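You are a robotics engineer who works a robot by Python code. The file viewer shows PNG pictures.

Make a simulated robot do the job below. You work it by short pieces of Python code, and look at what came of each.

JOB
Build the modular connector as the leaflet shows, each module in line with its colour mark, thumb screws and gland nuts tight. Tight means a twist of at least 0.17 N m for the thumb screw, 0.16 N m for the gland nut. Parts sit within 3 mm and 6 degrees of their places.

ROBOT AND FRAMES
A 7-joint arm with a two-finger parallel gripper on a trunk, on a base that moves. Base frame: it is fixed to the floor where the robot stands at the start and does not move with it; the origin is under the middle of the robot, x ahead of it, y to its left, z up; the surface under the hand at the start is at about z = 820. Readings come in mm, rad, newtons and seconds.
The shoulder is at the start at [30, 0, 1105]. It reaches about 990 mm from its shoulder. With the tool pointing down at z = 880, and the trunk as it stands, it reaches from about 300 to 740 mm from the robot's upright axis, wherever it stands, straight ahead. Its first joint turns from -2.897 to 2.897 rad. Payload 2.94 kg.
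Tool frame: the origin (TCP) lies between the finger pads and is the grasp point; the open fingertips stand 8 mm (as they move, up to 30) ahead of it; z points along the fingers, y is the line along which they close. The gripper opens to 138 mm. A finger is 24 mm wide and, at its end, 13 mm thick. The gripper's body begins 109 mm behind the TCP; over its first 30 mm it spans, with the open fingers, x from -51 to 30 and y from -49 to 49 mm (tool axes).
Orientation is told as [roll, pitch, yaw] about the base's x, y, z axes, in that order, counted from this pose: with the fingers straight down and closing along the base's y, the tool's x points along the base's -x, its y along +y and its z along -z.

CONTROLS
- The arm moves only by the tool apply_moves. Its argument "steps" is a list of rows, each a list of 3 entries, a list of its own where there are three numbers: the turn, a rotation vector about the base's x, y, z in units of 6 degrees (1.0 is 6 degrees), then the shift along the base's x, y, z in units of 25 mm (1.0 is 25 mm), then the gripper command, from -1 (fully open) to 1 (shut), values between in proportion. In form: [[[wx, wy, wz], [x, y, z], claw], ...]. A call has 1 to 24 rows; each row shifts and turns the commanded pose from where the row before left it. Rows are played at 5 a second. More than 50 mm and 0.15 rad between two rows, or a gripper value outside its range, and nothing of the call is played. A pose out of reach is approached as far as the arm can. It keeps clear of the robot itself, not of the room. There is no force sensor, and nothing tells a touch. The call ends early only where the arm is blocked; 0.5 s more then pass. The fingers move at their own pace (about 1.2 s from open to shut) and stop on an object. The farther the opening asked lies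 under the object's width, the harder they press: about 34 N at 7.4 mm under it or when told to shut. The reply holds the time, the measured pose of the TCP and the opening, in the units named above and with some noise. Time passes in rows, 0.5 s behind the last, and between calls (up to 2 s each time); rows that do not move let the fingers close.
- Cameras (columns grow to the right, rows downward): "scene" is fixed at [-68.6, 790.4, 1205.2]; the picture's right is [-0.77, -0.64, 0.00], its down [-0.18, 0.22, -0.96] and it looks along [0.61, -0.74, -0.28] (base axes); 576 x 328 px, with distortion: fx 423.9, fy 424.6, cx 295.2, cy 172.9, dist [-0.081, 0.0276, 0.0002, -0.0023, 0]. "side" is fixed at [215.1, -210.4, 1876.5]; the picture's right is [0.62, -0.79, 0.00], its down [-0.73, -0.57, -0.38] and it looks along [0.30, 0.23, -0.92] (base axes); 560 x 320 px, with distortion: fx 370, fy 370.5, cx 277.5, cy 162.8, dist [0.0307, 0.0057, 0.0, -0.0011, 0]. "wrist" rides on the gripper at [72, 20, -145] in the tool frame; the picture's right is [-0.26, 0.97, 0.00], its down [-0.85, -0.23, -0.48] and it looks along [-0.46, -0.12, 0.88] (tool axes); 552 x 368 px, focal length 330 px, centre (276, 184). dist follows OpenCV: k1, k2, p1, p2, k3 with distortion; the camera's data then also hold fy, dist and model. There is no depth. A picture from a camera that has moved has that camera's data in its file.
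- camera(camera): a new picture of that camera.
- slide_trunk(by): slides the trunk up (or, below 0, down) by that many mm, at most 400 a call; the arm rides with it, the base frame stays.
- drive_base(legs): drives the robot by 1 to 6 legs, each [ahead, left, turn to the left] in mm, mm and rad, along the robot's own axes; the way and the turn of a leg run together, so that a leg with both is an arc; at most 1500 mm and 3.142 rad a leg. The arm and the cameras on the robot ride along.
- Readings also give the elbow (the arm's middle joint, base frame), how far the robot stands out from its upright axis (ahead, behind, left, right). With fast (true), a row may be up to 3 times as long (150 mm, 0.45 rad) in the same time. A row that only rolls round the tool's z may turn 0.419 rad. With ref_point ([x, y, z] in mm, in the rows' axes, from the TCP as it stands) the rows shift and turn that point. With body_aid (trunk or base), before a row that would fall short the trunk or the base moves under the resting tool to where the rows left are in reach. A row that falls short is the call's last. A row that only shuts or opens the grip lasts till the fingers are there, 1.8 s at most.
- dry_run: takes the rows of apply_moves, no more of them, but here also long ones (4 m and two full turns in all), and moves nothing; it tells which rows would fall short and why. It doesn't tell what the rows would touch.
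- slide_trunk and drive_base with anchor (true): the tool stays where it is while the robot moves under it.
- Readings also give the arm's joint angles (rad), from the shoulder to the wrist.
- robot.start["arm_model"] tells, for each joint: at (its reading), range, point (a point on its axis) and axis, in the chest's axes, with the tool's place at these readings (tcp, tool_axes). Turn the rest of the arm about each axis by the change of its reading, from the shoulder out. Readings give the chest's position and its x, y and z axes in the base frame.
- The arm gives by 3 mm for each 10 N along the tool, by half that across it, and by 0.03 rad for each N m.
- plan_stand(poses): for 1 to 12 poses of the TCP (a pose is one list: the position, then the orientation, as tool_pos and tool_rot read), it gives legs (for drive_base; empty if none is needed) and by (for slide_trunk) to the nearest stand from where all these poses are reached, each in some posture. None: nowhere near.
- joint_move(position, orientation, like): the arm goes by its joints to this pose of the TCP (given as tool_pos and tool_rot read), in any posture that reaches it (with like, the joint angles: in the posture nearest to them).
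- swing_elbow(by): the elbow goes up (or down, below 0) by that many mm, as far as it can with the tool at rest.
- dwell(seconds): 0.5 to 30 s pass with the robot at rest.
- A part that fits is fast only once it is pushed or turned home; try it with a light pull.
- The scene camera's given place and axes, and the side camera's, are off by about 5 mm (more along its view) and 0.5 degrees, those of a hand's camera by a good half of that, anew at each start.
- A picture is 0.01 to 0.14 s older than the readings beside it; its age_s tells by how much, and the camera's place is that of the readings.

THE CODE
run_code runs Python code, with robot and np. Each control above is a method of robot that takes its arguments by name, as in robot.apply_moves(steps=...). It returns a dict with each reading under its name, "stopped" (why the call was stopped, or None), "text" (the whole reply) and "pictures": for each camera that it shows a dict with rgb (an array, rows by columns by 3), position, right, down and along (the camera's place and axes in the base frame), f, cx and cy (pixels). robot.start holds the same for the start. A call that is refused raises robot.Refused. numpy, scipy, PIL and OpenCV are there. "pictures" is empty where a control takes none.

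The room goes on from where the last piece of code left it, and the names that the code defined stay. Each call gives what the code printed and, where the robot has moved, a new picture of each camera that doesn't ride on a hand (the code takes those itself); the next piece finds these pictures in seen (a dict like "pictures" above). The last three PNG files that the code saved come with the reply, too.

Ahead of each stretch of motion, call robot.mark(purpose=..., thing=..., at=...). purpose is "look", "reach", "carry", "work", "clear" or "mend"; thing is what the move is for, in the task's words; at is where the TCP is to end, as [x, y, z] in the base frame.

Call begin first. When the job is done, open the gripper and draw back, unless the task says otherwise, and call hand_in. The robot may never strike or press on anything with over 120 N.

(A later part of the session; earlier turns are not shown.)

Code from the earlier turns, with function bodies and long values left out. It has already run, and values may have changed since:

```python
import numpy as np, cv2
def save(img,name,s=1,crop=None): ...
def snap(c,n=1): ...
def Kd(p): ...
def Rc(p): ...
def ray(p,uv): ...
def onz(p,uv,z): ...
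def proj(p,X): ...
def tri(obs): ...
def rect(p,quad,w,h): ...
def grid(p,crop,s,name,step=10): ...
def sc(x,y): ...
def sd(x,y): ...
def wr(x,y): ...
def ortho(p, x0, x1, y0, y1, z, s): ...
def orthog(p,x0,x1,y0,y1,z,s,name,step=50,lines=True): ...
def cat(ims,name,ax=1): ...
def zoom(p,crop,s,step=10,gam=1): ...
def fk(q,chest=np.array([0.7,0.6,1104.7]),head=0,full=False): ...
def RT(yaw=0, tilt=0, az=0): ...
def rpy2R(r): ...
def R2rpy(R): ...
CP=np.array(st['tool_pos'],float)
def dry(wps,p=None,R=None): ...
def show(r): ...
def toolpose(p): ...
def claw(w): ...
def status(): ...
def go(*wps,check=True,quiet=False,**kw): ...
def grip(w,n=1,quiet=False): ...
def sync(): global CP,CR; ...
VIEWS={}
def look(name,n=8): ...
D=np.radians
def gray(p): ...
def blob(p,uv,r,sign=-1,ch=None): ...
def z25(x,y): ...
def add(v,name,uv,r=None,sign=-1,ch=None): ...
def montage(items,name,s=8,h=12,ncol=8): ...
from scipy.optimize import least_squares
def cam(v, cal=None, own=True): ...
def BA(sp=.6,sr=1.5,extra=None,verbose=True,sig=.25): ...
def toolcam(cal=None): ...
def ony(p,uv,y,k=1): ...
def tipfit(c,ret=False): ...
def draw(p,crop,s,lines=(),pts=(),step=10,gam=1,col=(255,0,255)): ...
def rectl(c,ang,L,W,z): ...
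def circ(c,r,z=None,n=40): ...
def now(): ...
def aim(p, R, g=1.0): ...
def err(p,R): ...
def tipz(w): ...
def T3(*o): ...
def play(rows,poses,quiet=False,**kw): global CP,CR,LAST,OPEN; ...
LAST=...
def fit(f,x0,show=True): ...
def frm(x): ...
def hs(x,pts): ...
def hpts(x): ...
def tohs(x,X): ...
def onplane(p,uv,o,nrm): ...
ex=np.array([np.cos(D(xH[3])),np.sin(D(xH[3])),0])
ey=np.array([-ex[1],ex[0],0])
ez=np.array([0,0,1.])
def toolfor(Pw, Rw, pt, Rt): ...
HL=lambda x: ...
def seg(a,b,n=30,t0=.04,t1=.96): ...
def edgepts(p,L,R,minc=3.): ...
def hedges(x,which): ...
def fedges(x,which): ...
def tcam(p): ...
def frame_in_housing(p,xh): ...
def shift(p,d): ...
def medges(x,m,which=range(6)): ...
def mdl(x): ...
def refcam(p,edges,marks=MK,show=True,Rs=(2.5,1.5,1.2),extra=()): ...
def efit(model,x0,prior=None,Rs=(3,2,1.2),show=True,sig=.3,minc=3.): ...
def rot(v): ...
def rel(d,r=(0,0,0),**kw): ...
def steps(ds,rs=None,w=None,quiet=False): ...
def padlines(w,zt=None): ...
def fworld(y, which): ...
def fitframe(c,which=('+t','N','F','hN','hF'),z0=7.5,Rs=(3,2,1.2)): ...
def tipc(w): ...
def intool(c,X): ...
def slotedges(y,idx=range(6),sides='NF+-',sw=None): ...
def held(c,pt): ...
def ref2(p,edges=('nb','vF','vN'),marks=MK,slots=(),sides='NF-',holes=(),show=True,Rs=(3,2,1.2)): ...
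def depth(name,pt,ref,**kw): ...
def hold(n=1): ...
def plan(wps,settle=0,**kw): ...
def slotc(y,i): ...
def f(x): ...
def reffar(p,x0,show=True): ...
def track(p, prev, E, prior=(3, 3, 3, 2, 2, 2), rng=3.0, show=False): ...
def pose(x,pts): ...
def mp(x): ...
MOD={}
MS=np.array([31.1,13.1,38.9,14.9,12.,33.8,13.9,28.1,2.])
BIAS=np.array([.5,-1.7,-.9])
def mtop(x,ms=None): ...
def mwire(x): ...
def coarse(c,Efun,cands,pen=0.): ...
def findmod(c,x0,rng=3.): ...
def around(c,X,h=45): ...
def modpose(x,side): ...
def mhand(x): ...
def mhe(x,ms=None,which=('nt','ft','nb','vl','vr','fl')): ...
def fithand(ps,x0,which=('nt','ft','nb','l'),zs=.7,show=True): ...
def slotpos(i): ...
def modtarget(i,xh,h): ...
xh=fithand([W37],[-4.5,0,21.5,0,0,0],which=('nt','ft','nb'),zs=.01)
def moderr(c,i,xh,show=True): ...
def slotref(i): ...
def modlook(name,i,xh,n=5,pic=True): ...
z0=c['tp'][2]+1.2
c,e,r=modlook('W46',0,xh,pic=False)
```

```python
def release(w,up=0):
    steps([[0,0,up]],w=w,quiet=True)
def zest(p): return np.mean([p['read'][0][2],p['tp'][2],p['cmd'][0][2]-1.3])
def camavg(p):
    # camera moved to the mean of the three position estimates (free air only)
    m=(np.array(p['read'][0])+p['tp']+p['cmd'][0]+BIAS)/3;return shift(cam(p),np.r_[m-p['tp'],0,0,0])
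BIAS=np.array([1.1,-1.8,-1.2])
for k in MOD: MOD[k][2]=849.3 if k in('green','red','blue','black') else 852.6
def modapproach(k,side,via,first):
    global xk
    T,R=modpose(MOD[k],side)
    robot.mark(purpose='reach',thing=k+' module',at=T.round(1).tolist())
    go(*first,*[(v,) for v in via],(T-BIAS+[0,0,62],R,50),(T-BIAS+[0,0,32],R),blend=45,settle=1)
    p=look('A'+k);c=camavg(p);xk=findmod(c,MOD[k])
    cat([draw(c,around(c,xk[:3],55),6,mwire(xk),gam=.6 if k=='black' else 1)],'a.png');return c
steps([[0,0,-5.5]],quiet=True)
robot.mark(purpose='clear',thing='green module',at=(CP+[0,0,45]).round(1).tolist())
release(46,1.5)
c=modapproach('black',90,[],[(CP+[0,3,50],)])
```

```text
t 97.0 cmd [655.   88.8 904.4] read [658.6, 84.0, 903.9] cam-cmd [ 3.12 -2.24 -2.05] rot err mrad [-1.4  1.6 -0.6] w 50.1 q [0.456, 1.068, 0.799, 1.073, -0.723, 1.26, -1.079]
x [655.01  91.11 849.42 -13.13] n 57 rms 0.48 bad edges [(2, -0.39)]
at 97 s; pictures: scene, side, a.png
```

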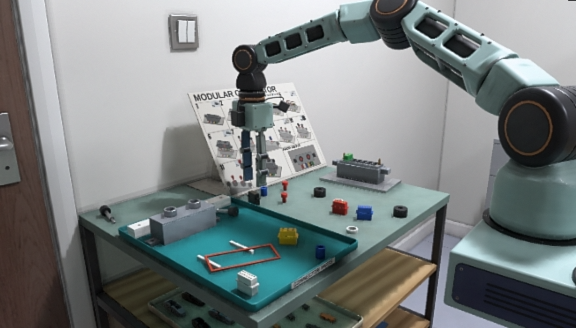

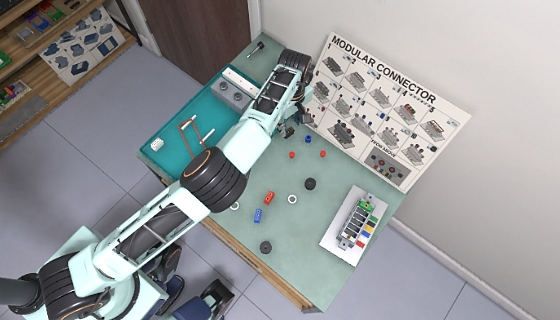

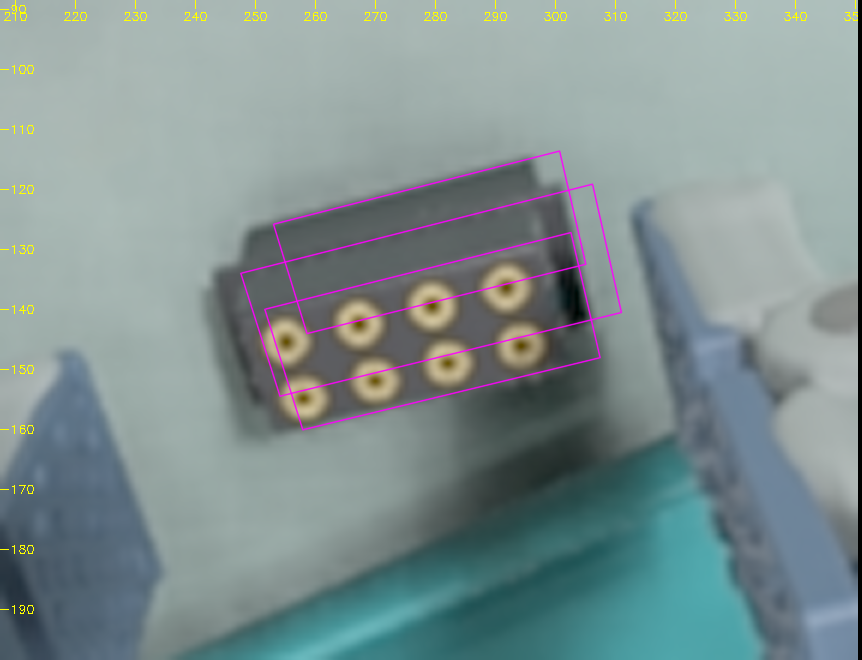

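```python
def dots(c,uvs,r,z,sign=-1,ch=None):
    U=np.array([blob(c,u_,r,sign,ch) for u_ in uvs]);X=np.array([onz(c,u_,z) for u_ in U]);m=X.mean(0)
    u_,s_,v_=np.linalg.svd((X-m)[:,:2]);a=np.degrees(np.arctan2(v_[0,1],v_[0,0]));a=(a+90)%180-90
    loc=(X-m)@rot([0,0,a]);print('centre',m.round(2),'yaw',round(a,2),'pattern',loc[:,:2].round(2).tolist());return np.r_[m,a],loc
xk,PAT=dots(c,[(255,145.3),(267.2,142.5),(279.4,139.3),(291.7,136.2),(258,154.8),(270,152),(282,149),(294.2,146)],5,849.3,1,(1,1,-1))
def modgrab(k,c,xk,side):
    global xh,ph
    T,R=modpose(xk,side)
    go((CP+T-c['tp'],R),vmax=22,quiet=True);grip(20)
    ph=look('G'+k);zt=zest(ph)-xk[2];print('z in hand',zt);return zt
zt=modgrab('black',c,xk,90)
xh=np.r_[-3.5,0,zt,0,0,0]
cat([draw(tcam(ph),(220,110,330,200),9,mhe(xh,which=('nt','ft','nb','vl','vr','fl','l','r')),PAT@mhand(xh).T+xh[:3],gam=.6)],'a.png')
```

```text
centre [658.29  90.68 849.3 ] yaw -13.15 pattern [[11.73, -3.32], [3.88, -3.28], [-3.91, -3.24], [-11.73, -3.21], [11.69, 3.29], [3.89, 3.28], [-3.93, 3.29], [-11.62, 3.19]]
t 98.8 cmd [654.9  90.2 872.5] read [656.8, 86.8, 872.8] cam-cmd [ 1.78 -1.35  0.32] rot err mrad [-1.3  1.2  1.5] w 32.1 q [0.452, 1.098, 0.777, 1.103, -0.733, 1.203, -1.054]
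z in hand 22.940503232654578
at 99 s; pictures: scene, side, a.png
```

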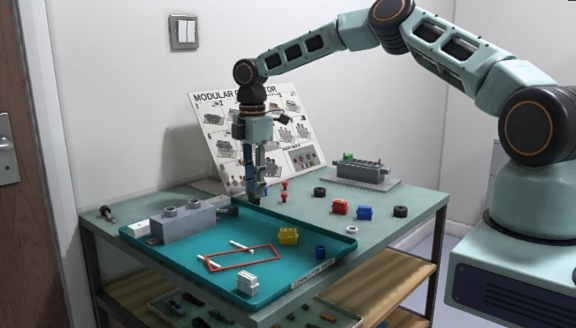

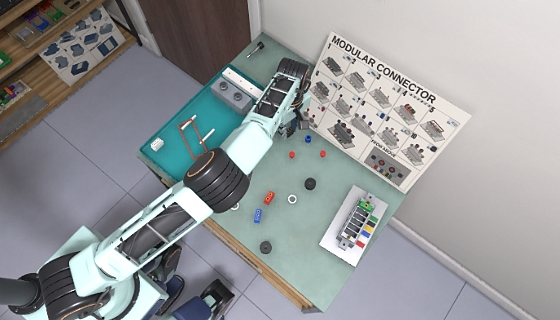

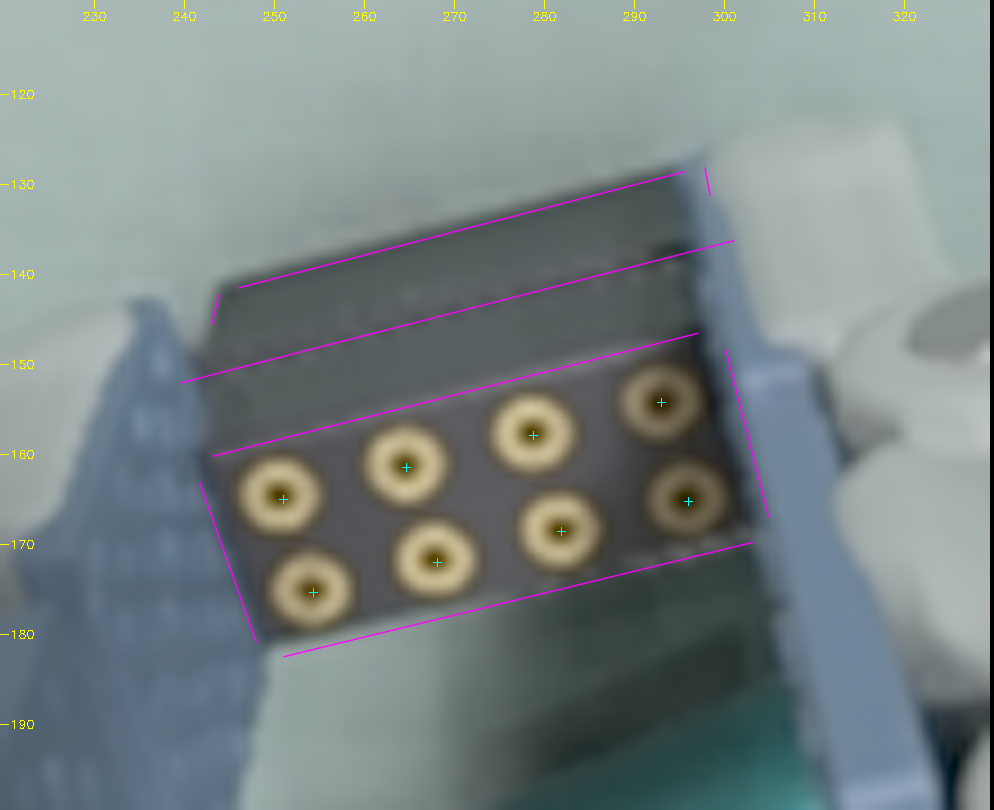

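```python
def handfit(p,PAT,zt,r,sign=-1,ch=None,x0=-3.5):
    tc=tcam(p);x=np.r_[x0,0,zt,0,0,0]
    U=np.array([blob(p,u_,r,sign,ch) for u_ in proj(tc,PAT@mhand(x).T+x[:3])])
    pr=lambda x:np.r_[((proj(tc,PAT@mhand(x).T+x[:3])-U)/.1).ravel(),(x[2]-zt)/.5,x[1]/.15,x[3]/.15,x[4]/.25,x[5]/.3]
    x=least_squares(pr,x).x
    x=efit(lambda x:[(tc,L[::3]) for L in mhe(x,which=('nb',))],x,pr,Rs=(1.5,1.2),sig=.6)
    print('dot res',np.abs(proj(tc,PAT@mhand(x).T+x[:3])-U).max().round(2));return x
xh=handfit(ph,PAT,zt,5.6,1,(1,1,-1))
def modcarry(k,i,via=()):
    global c,e,r
    T,R=modtarget(i,xh,7)
    robot.mark(purpose='carry',thing=k+' module',at=(T-[0,0,21]).round(1).tolist())
    dirv=(CP-T)*[1,1,0];dirv/=np.linalg.norm(dirv)
    go((CP+[0,0,62]-dirv*4,),*[(v,) for v in via],(T+dirv*30+[0,0,42],R),(T-BIAS-1.0*ex+[0,0,14],R),(T-BIAS-.3*ex,R),blend=45,settle=1)
    c,e,r=modlook('B'+k,i,xh,8)
modcarry('black',1)
```

```text
x [-3.88 -0.31 24.21 -0.09  0.16 -0.02] n 8 rms 0.92 bad edges [(0, 0.93)]
dot res 0.69
t 102.3 cmd [ 564.3 -230.1  941.8] read [567.2, -233.5, 942.8] cam-cmd [ 1.24 -3.1   1.23] rot err mrad [ 0.4  1.3 -4.4] w 32.1 q [0.852, 1.028, 0.613, 0.902, -0.531, 1.337, -0.461]
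bottom - slot [-0.68 -1.26 10.24] rot [ 0.05  0.13 -0.31] true-cmd [ 0.96 -3.11  2.05] rms 0.27
at 102 s; pictures: scene, side, a.png
```

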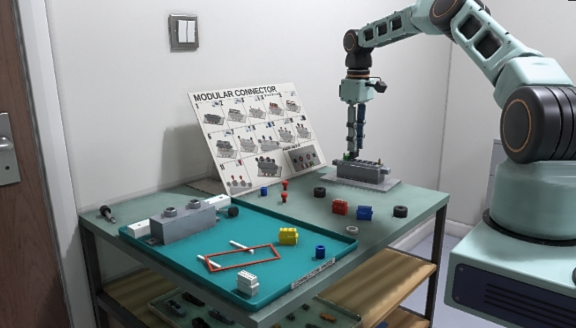

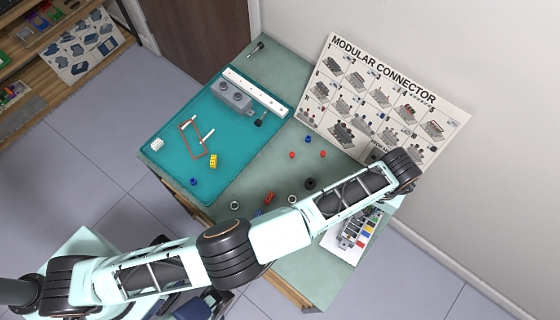

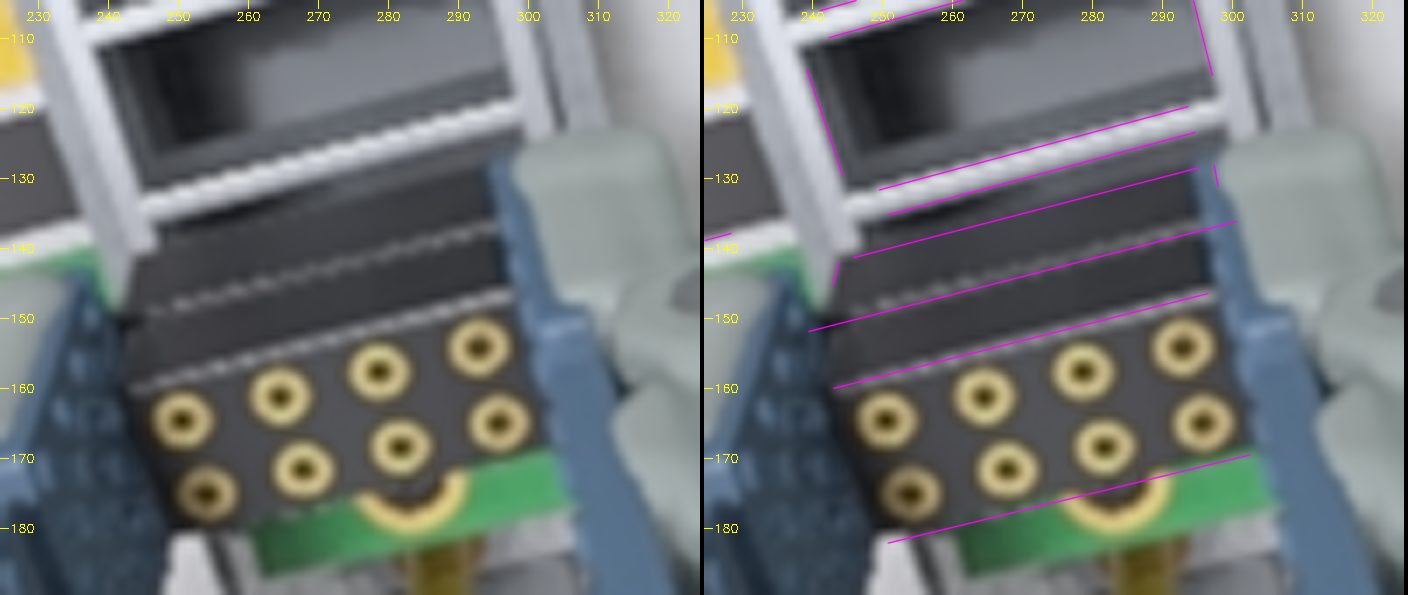

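```python
ca=camavg(VIEWS['Ablack'])
_,PAT=dots(ca,[(255,145.3),(267.2,142.5),(279.4,139.3),(291.7,136.2),(258,154.8),(270,152),(282,149),(294.2,146)],2.3,849.3)
xh=handfit(ph,PAT,zt,2.6,x0=-3.3)
e,r=moderr(c,1,xh)
cat([draw(tcam(ph),(220,110,330,200),9,mhe(xh,which=('nt','ft','nb','vl','vr','fl','l','r')),PAT@mhand(xh).T+xh[:3],gam=.6)],'a.png')
```

```text
centre [658.28  90.73 849.3 ] yaw -13.35 pattern [[11.72, -3.25], [3.9, -3.26], [-3.87, -3.32], [-11.7, -3.33], [11.76, 3.27], [3.93, 3.26], [-3.91, 3.27], [-11.82, 3.35]]
x [-3.27 -0.01 22.77 -0.03  0.33  0.35] n 8 rms 0.61 bad edges [(0, 0.62)]
dot res 0.2
bottom - slot [-1.37 -0.98 11.67] rot [-0.03  0.29 -0.68] true-cmd [ 0.96 -3.11  2.05] rms 0.27
at 102 s; pictures: a.png
```

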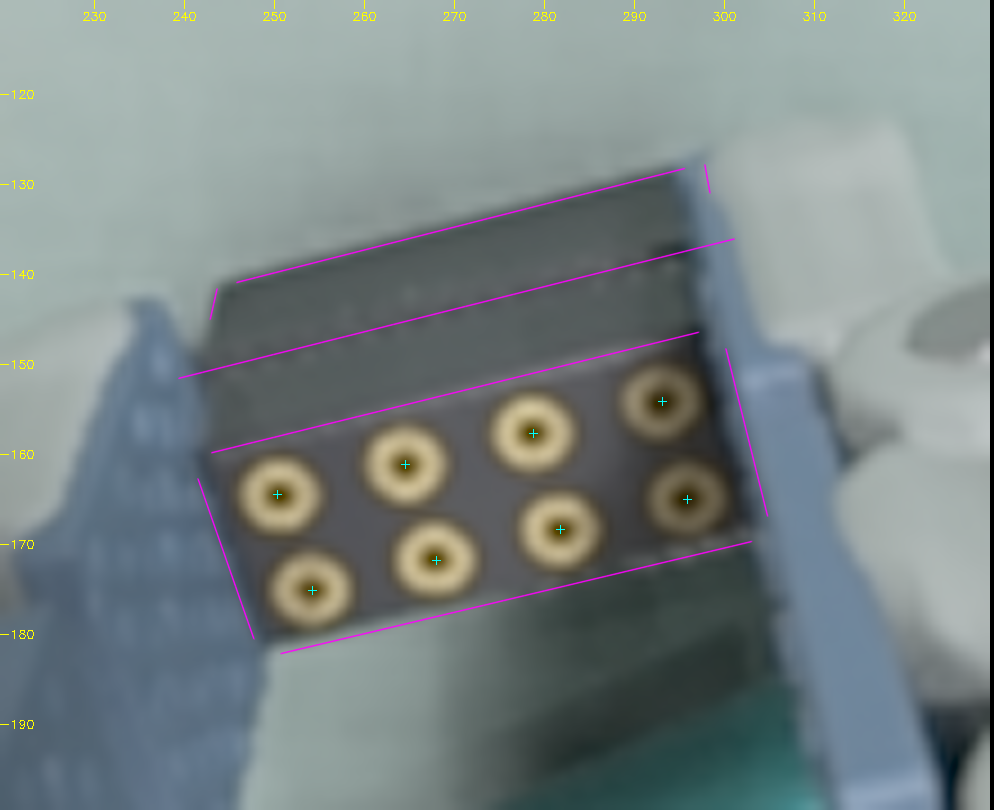

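```python
MS[7]=28.8;MS[6]=14.;MS[1]=13.4
def modto(h,mix=1.,vmax=5,dx=0.):
    # move so that the module's bottom ends at height h on the slot's axis
    b=c['tp']-CP;rel(-e+[0,0,h]+dx*ex+(1-mix)*(b-BIAS),(0,0,-r[2]*.7),vmax=vmax,quiet=True)
e,r=moderr(c,1,xh)
modto(2.,.4);c,e,r=modlook('C',1,xh)
```

```text
bottom - slot [-1.38 -0.98 10.97] rot [-0.03  0.29 -0.68] true-cmd [ 0.96 -3.11  2.05] rms 0.27
bottom - slot [-0.23 -0.48  0.74] rot [-0.04  0.25 -0.1 ] true-cmd [ 0.83 -2.85 -1.17] rms 0.3
at 103 s; pictures: scene, side, a.png
```

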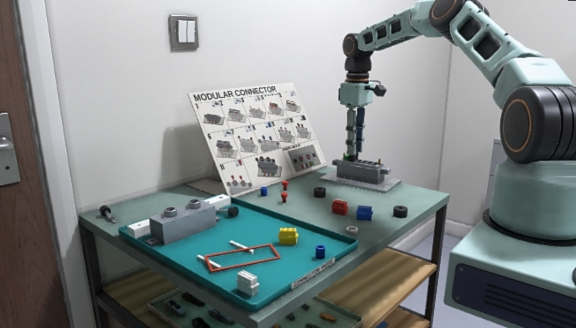

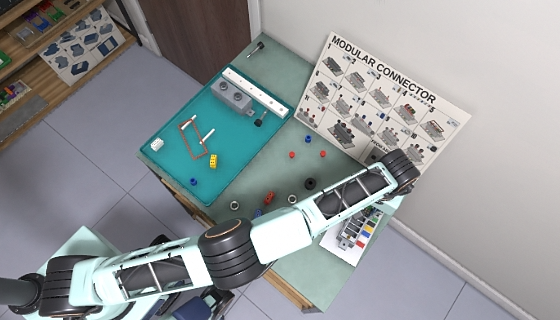

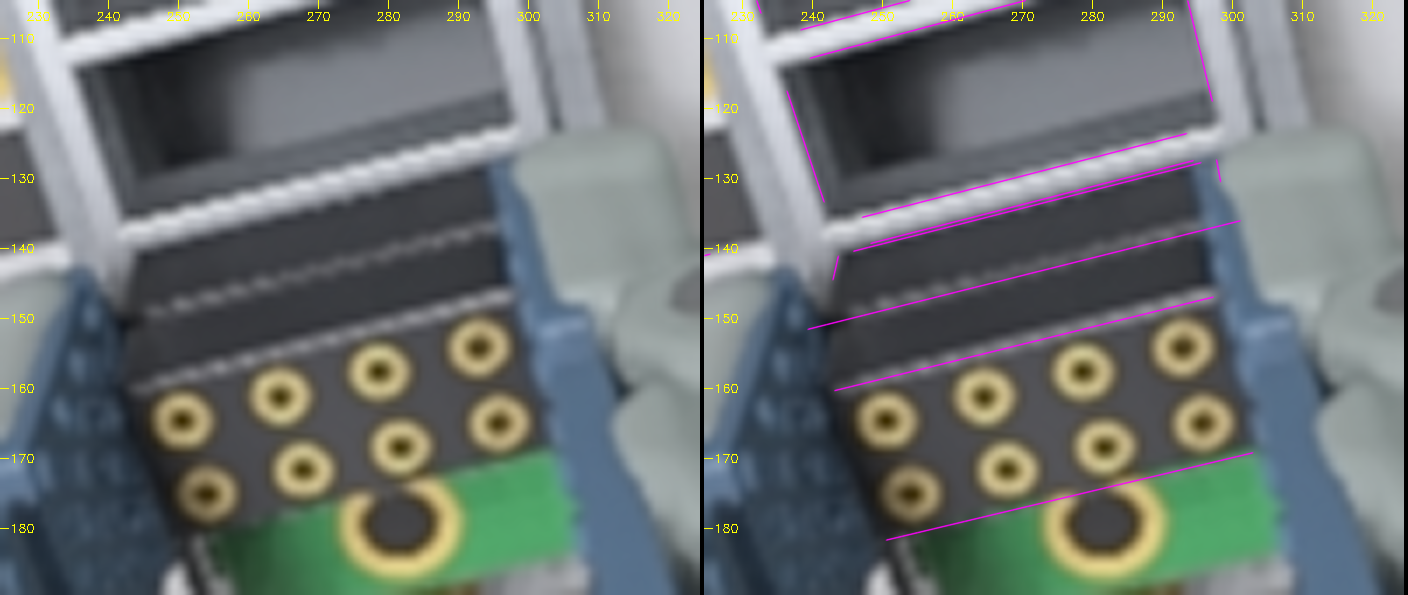

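```python
def modin(i):
    global c,e,r
    steps([-e*[1,1,0]*.9+[0,0,-min(.4*e[2],1)],[0,0,-max(e[2]*.6,e[2]-1)-2.5]],quiet=True)
    c,e,r=modlook('C',i,xh)
modin(1)
```

```text
bottom - slot [ 0.41  0.34 -1.51] rot [-0.09  0.19 -0.  ] true-cmd [ 1.17 -2.39 -0.18] rms 0.3
at 104 s; pictures: scene, side, a.png
```

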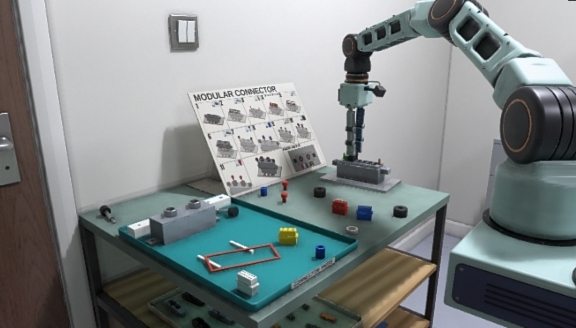

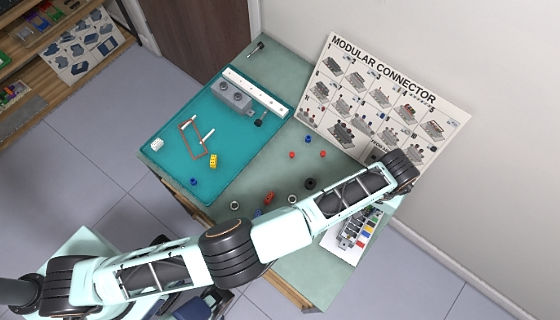

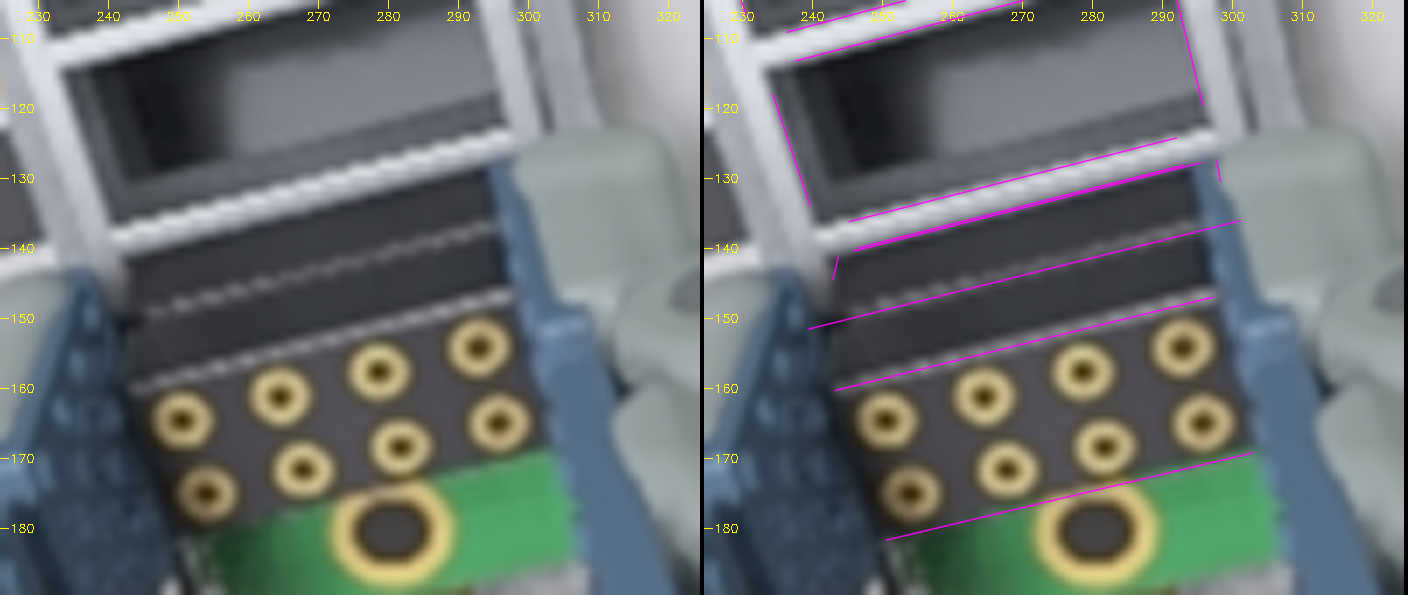

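```python
def modpush(k,i,pull=True):
    global c,e,r
    robot.mark(purpose='work',thing=k+' module',at=(CP-[0,0,12]).round(1).tolist())
    z=e[2];steps([-e*[.4,.4,0]+[0,0,-2],[0,0,-3]],quiet=True);c,e,r=modlook('C',i,xh,pic=False)
    if z-e[2]<3.2: print('not going in');modlook('C',i,xh);return False
    d=14.3+e[2]+6;steps([[0,0,-d*.35],[0,0,-d*.35],[0,0,-d*.2],[0,0,-d*.1]],quiet=True);c,e,r=modlook('D'+k,i,xh)
    if pull:
        up=c['tp'][2]+2.2-CP[2];steps([[0,0,up/2]]*2,quiet=True);modlook('E'+k,i,xh,pic=False)
    return True
modpush('black',1)
```

```text
bottom - slot [-0.16 -0.08 -6.01] rot [-0.03 -0.03  0.04] true-cmd [ 0.59 -2.76  0.31] rms 0.33
bottom - slot [ -0.07  -0.25 -13.9 ] rot [-0.08 -0.03 -0.01] true-cmd [ 0.7  -2.87  6.71] rms 0.33
bottom - slot [  0.45   0.35 -11.67] rot [0.08 0.06 0.04] true-cmd [ 1.23 -2.37  0.03] rms 0.36
at 106 s; pictures: scene, side, a.png
```

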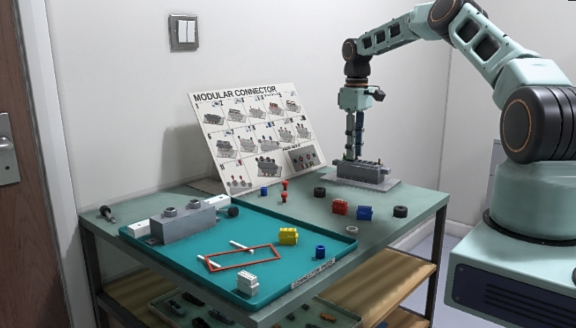

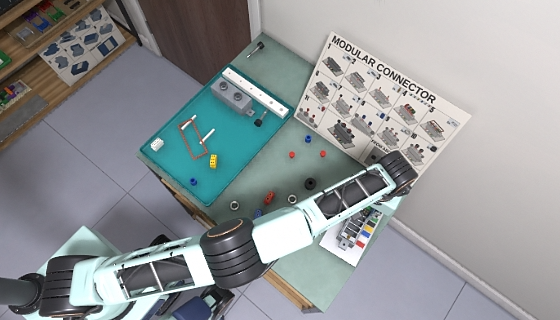

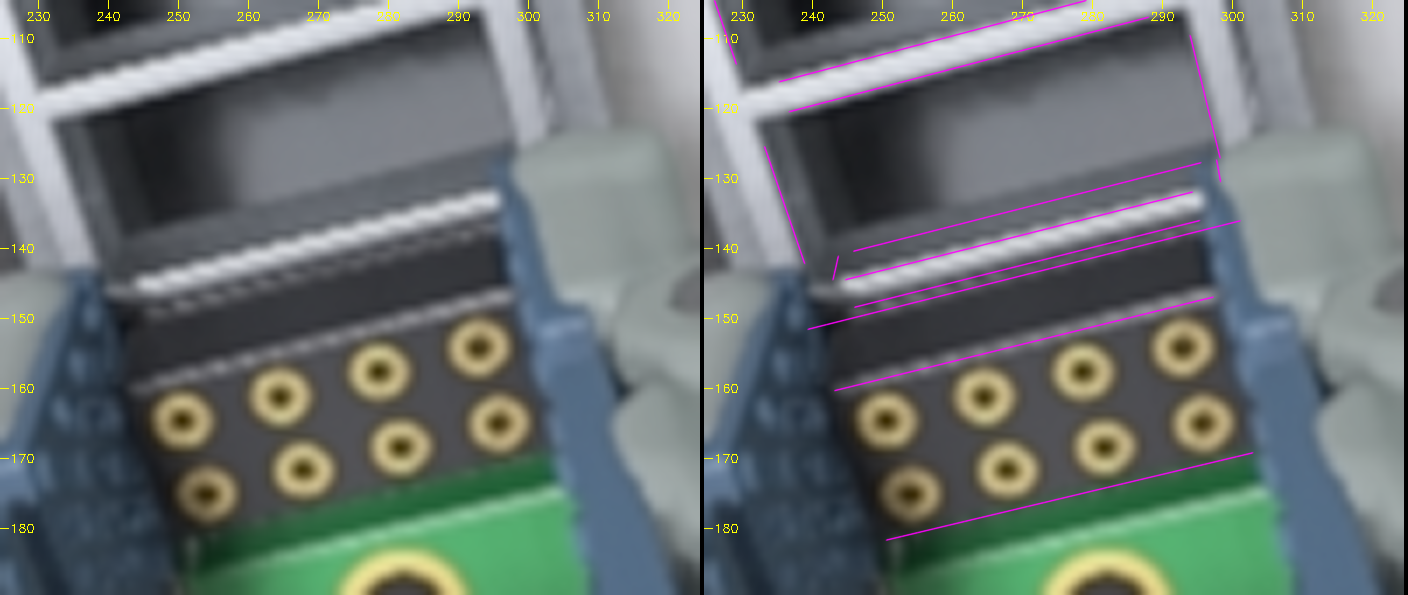

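```python
BIAS=np.array([1.1,-2.3,-.7])
steps([[0,0,-4]],quiet=True)
robot.mark(purpose='clear',thing='black module',at=(CP+[0,0,45]).round(1).tolist())
release(46,1.5)
c=modapproach('yellow',-90,[],[(CP+[-3,3,50],)])
cat([draw(c,around(c,xk[:3],40),10,mwire(xk))],'a.png')
```

```text
t 111.0 cmd [436.3 215.9 907.2] read [435.1, 213.1, 907.8] cam-cmd [-1.96 -2.54 -1.15] rot err mrad [0.3 5.5 0.9] w 49.8 q [0.265, 0.445, 0.522, 2.04, -0.323, 0.738, 1.436]
x [440.57 209.41 852.77  35.87] n 66 rms 0.6 bad edges [(0, -1.03)]
at 111 s; pictures: scene, side, a.png
```

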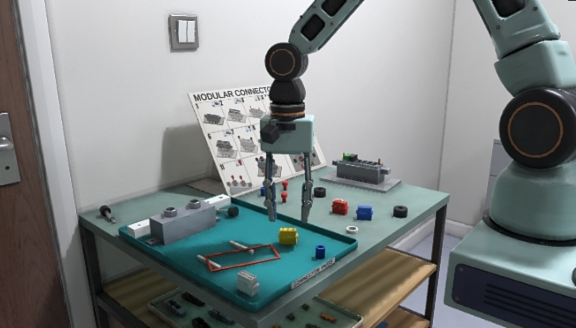

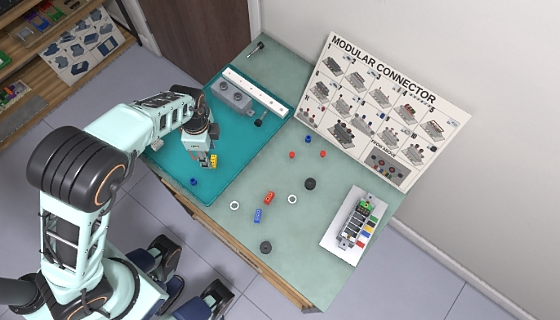

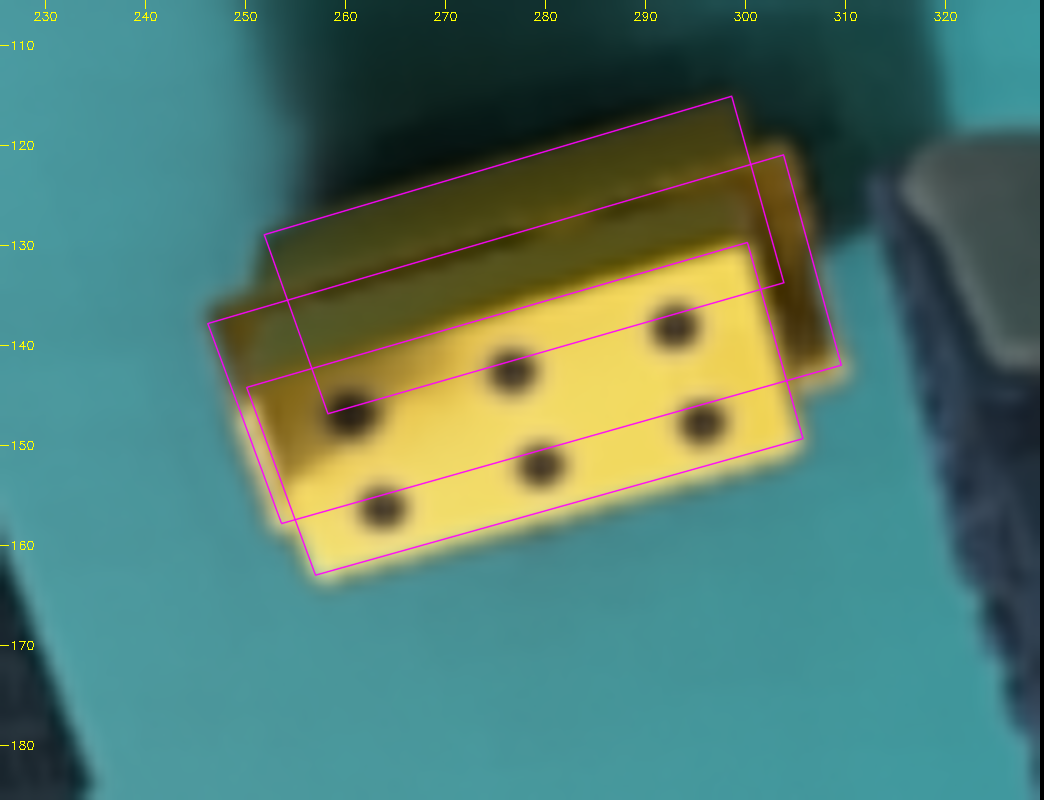

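```python
xk,PAT=dots(c,[(260.4,146.8),(276.7,142.6),(293,138.2),(263.7,156.3),(279.6,152),(295.8,147.7)],3.6,853.2)
zt=modgrab('yellow',c,xk,-90)
PAT=np.array([[a,b,0] for a in (-1,0,1) for b in (-1,1)])*[np.abs(PAT[:,0]).sum()/4,np.abs(PAT[:,1]).mean(),0]
xh=handfit(ph,PAT,zt,4.2)
cat([draw(tcam(ph),(220,110,330,200),7,mhe(xh,which=('nt','ft','nb','vl','vr','fl','l','r')),PAT@mhand(xh).T+xh[:3])],'b.png')
if 31<LAST['width']<33: modcarry('yellow',2)
```

```text
centre [440.68 209.23 853.2 ] yaw 34.66 pattern [[-10.55, 3.37], [-0.01, 3.27], [10.42, 3.33], [-10.38, -3.39], [0.02, -3.32], [10.49, -3.26]]
t 112.8 cmd [439.4 214.7 875.5] read [440.8, 211.1, 875.2] cam-cmd [ 1.68 -3.64 -0.99] rot err mrad [ 3.7  4.5 -3.3] w 32.1 q [0.229, 0.52, 0.476, 2.037, -0.372, 0.672, 1.461]
z in hand 21.44812748055608
x [-2.44 -0.27 22.04  0.02  0.49 -0.12] n 8 rms 0.56 bad edges [(0, 0.58)]
dot res 0.58
t 116.9 cmd [ 548.6 -231.2  939.8] read [551.1, -233.2, 938.6] cam-cmd [ 1.52 -2.05 -0.38] rot err mrad [-0.6 -1.5 -1.4] w 32.1 q [0.892, 0.984, 0.607, 1.005, -0.515, 1.278, -0.463]
bottom - slot [ 0.17 -0.44  6.89] rot [ 0.09 -0.35  0.01] true-cmd [ 1.3  -2.78 -0.83] rms 0.28
at 117 s; pictures: scene, side, b.png, a.png
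```

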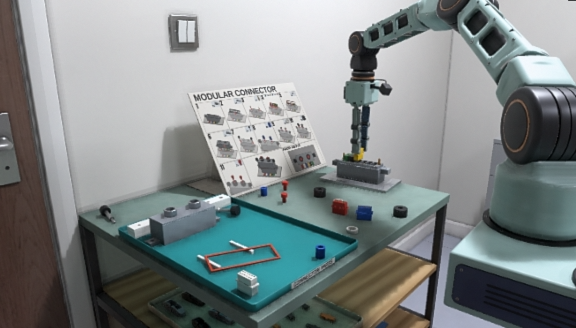

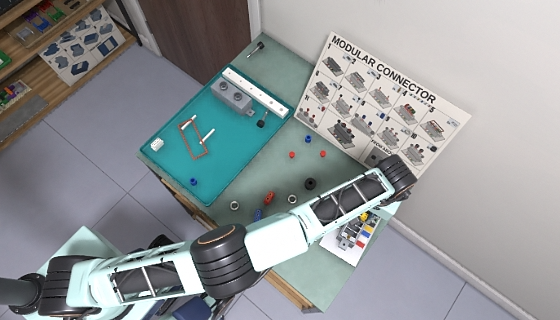

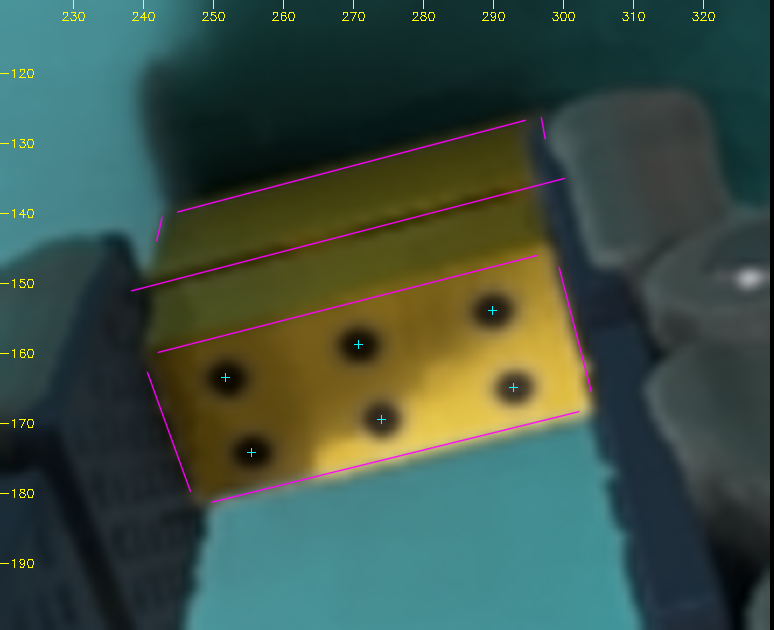

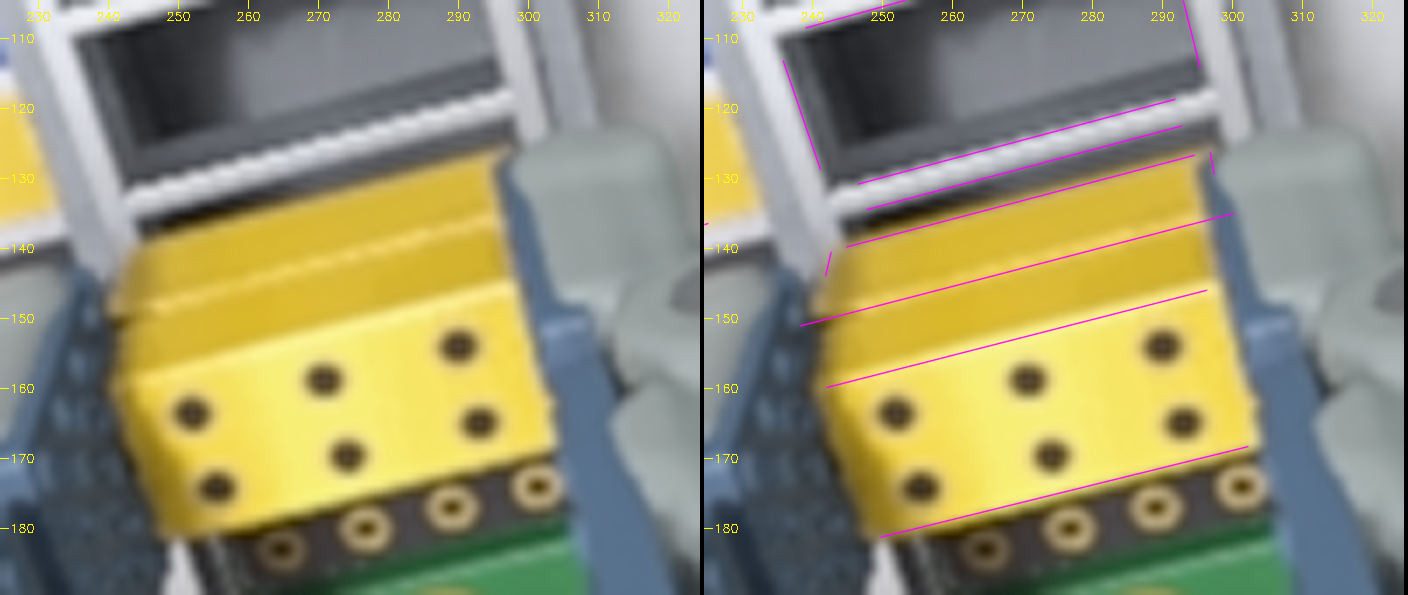

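```python
xh=handfit(VIEWS['Byellow'],PAT,zt+.3,4.2,x0=-2.4);e,r=moderr(c,2,xh)
modin(2)
```

```text
x [-2.14 -0.13 21.04  0.08  0.32  0.01] n 8 rms 0.74 bad edges [(0, 0.69)]
dot res 0.33
bottom - slot [-0.06 -0.33  7.89] rot [ 0.05 -0.52 -0.12] true-cmd [ 1.3  -2.78 -0.83] rms 0.28
bottom - slot [ 0.67  0.31 -3.16] rot [ 0.09 -0.57  0.1 ] true-cmd [ 1.9  -2.41 -1.49] rms 0.43
at 118 s; pictures: scene, side, a.png
```

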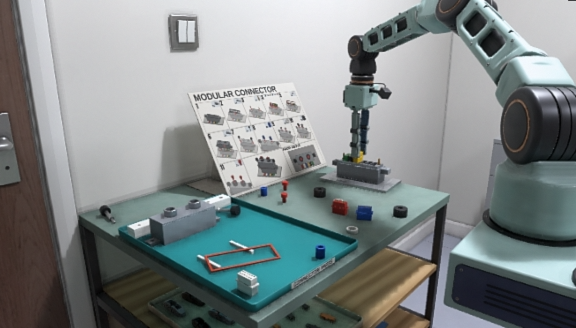

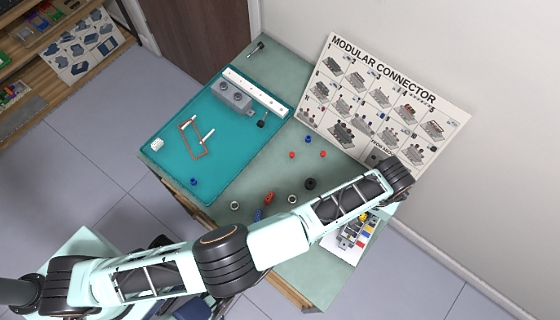

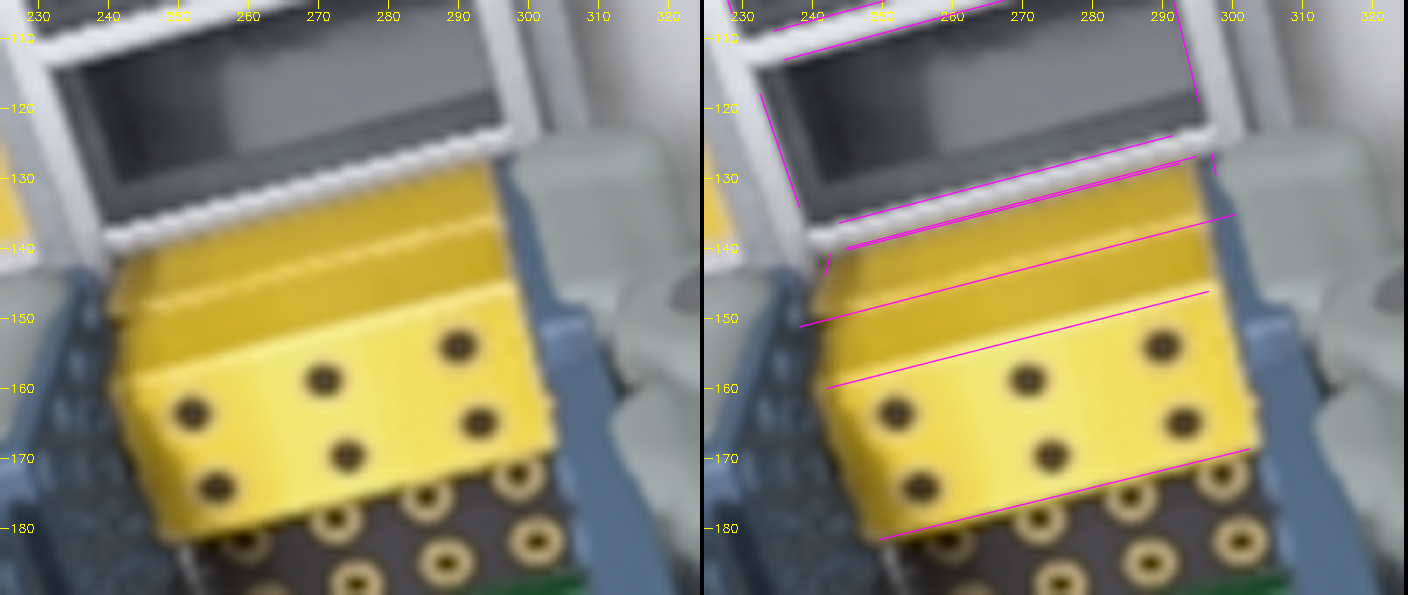

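```python
modpush('yellow',2,pull=False)
```

```text
bottom - slot [ 0.61  0.23 -5.8 ] rot [ 0.2  -1.    0.12] true-cmd [ 1.72 -2.44  0.85] rms 0.42
not going in
bottom - slot [ 0.61  0.23 -5.79] rot [ 0.2  -1.01  0.12] true-cmd [ 1.72 -2.44  0.85] rms 0.42
at 119 s; pictures: scene, side, a.png
```

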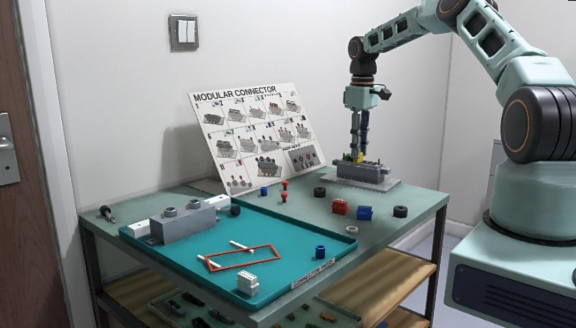

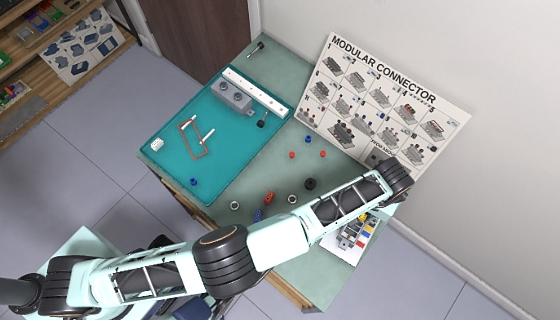

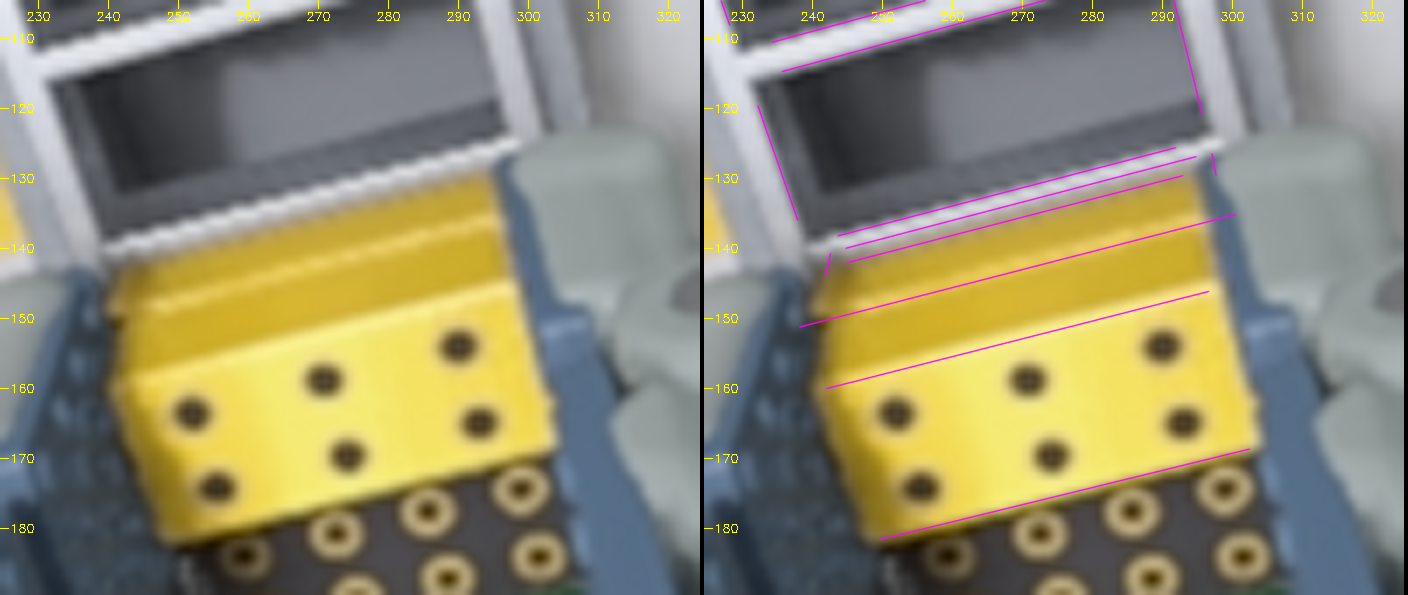

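```python
steps([-.6*ex-.2*ey+.5*ez,-.5*ex,-3*ez],quiet=True);c,e,r=modlook('C',2,xh)
```

```text
bottom - slot [-0.07 -0.13 -9.36] rot [ 0.29 -0.18 -0.2 ] true-cmd [ 2.87 -2.62 -0.17] rms 0.4
at 119 s; pictures: scene, side, a.png
```

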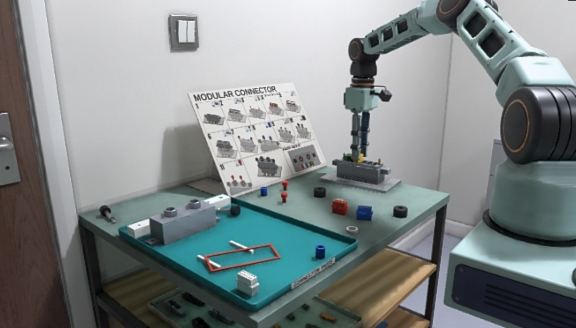

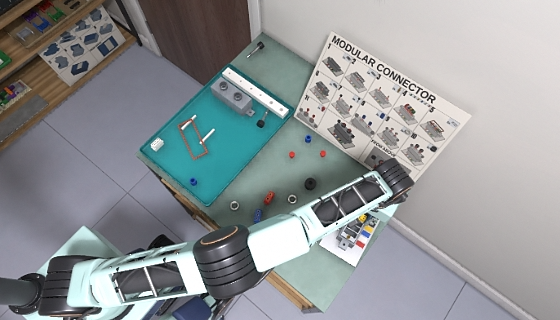

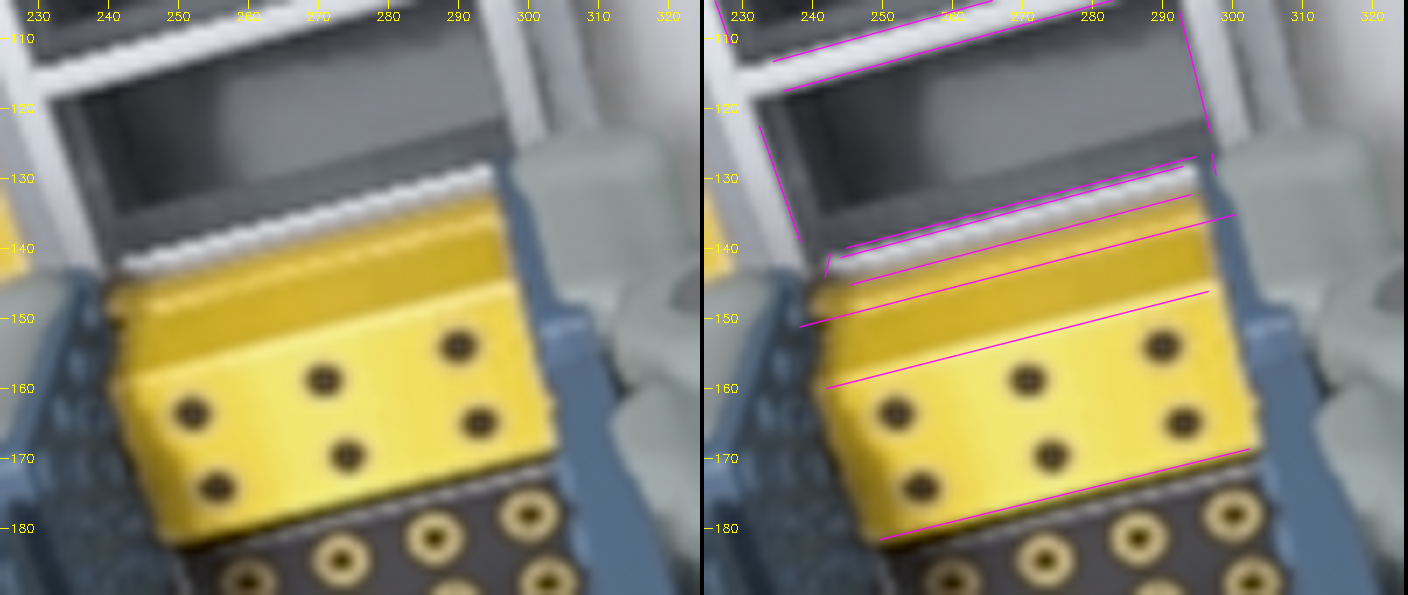

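```python
def modpose(x,side):
    R=RT(D(x[3]+side));return x[:3]+[0,0,22.2]+4.8*R[:,0],R
def modapproach(k,side,via,first):
    global xk
    T,R=modpose(MOD[k],side)
    robot.mark(purpose='reach',thing=k+' module',at=T.round(1).tolist())
    go(*first,*[(v,) for v in via],(T-BIAS+[0,0,62],R,None),(T-BIAS+[0,0,32],R),blend=45,settle=1)
    p=look('A'+k);c=camavg(p);xk=MOD[k]
    cat([draw(c,around(c,xk[:3],40),8,mwire(xk))],'b.png');return c
steps([.3*ex-3.5*ez,.3*ex-3.5*ez,-2.5*ez],quiet=True);c,e,r=modlook('Dyellow',2,xh)
if e[2]<-13:
    robot.mark(purpose='clear',thing='yellow module',at=(CP+[0,0,45]).round(1).tolist())
    steps([3*ez],quiet=True);release(46,1.5)
    c=modapproach('blue',-90,[],[(CP+[-3,3,50],)])
```

```text
bottom - slot [ -0.01  -0.08 -13.71] rot [ 0.11 -0.3  -0.17] true-cmd [ 2.23 -2.48  4.97] rms 0.39
t 124.5 cmd [387.1   5.6 904.2] read [390.6, 2.2, 903.6] cam-cmd [ 2.18 -2.85 -1.03] rot err mrad [ 2.3 -2.5 -4.1] w 45.8 q [0.756, 0.379, 0.461, 2.142, -0.264, 0.674, 0.988]
at 124 s; pictures: scene, side, a.png, b.png
```

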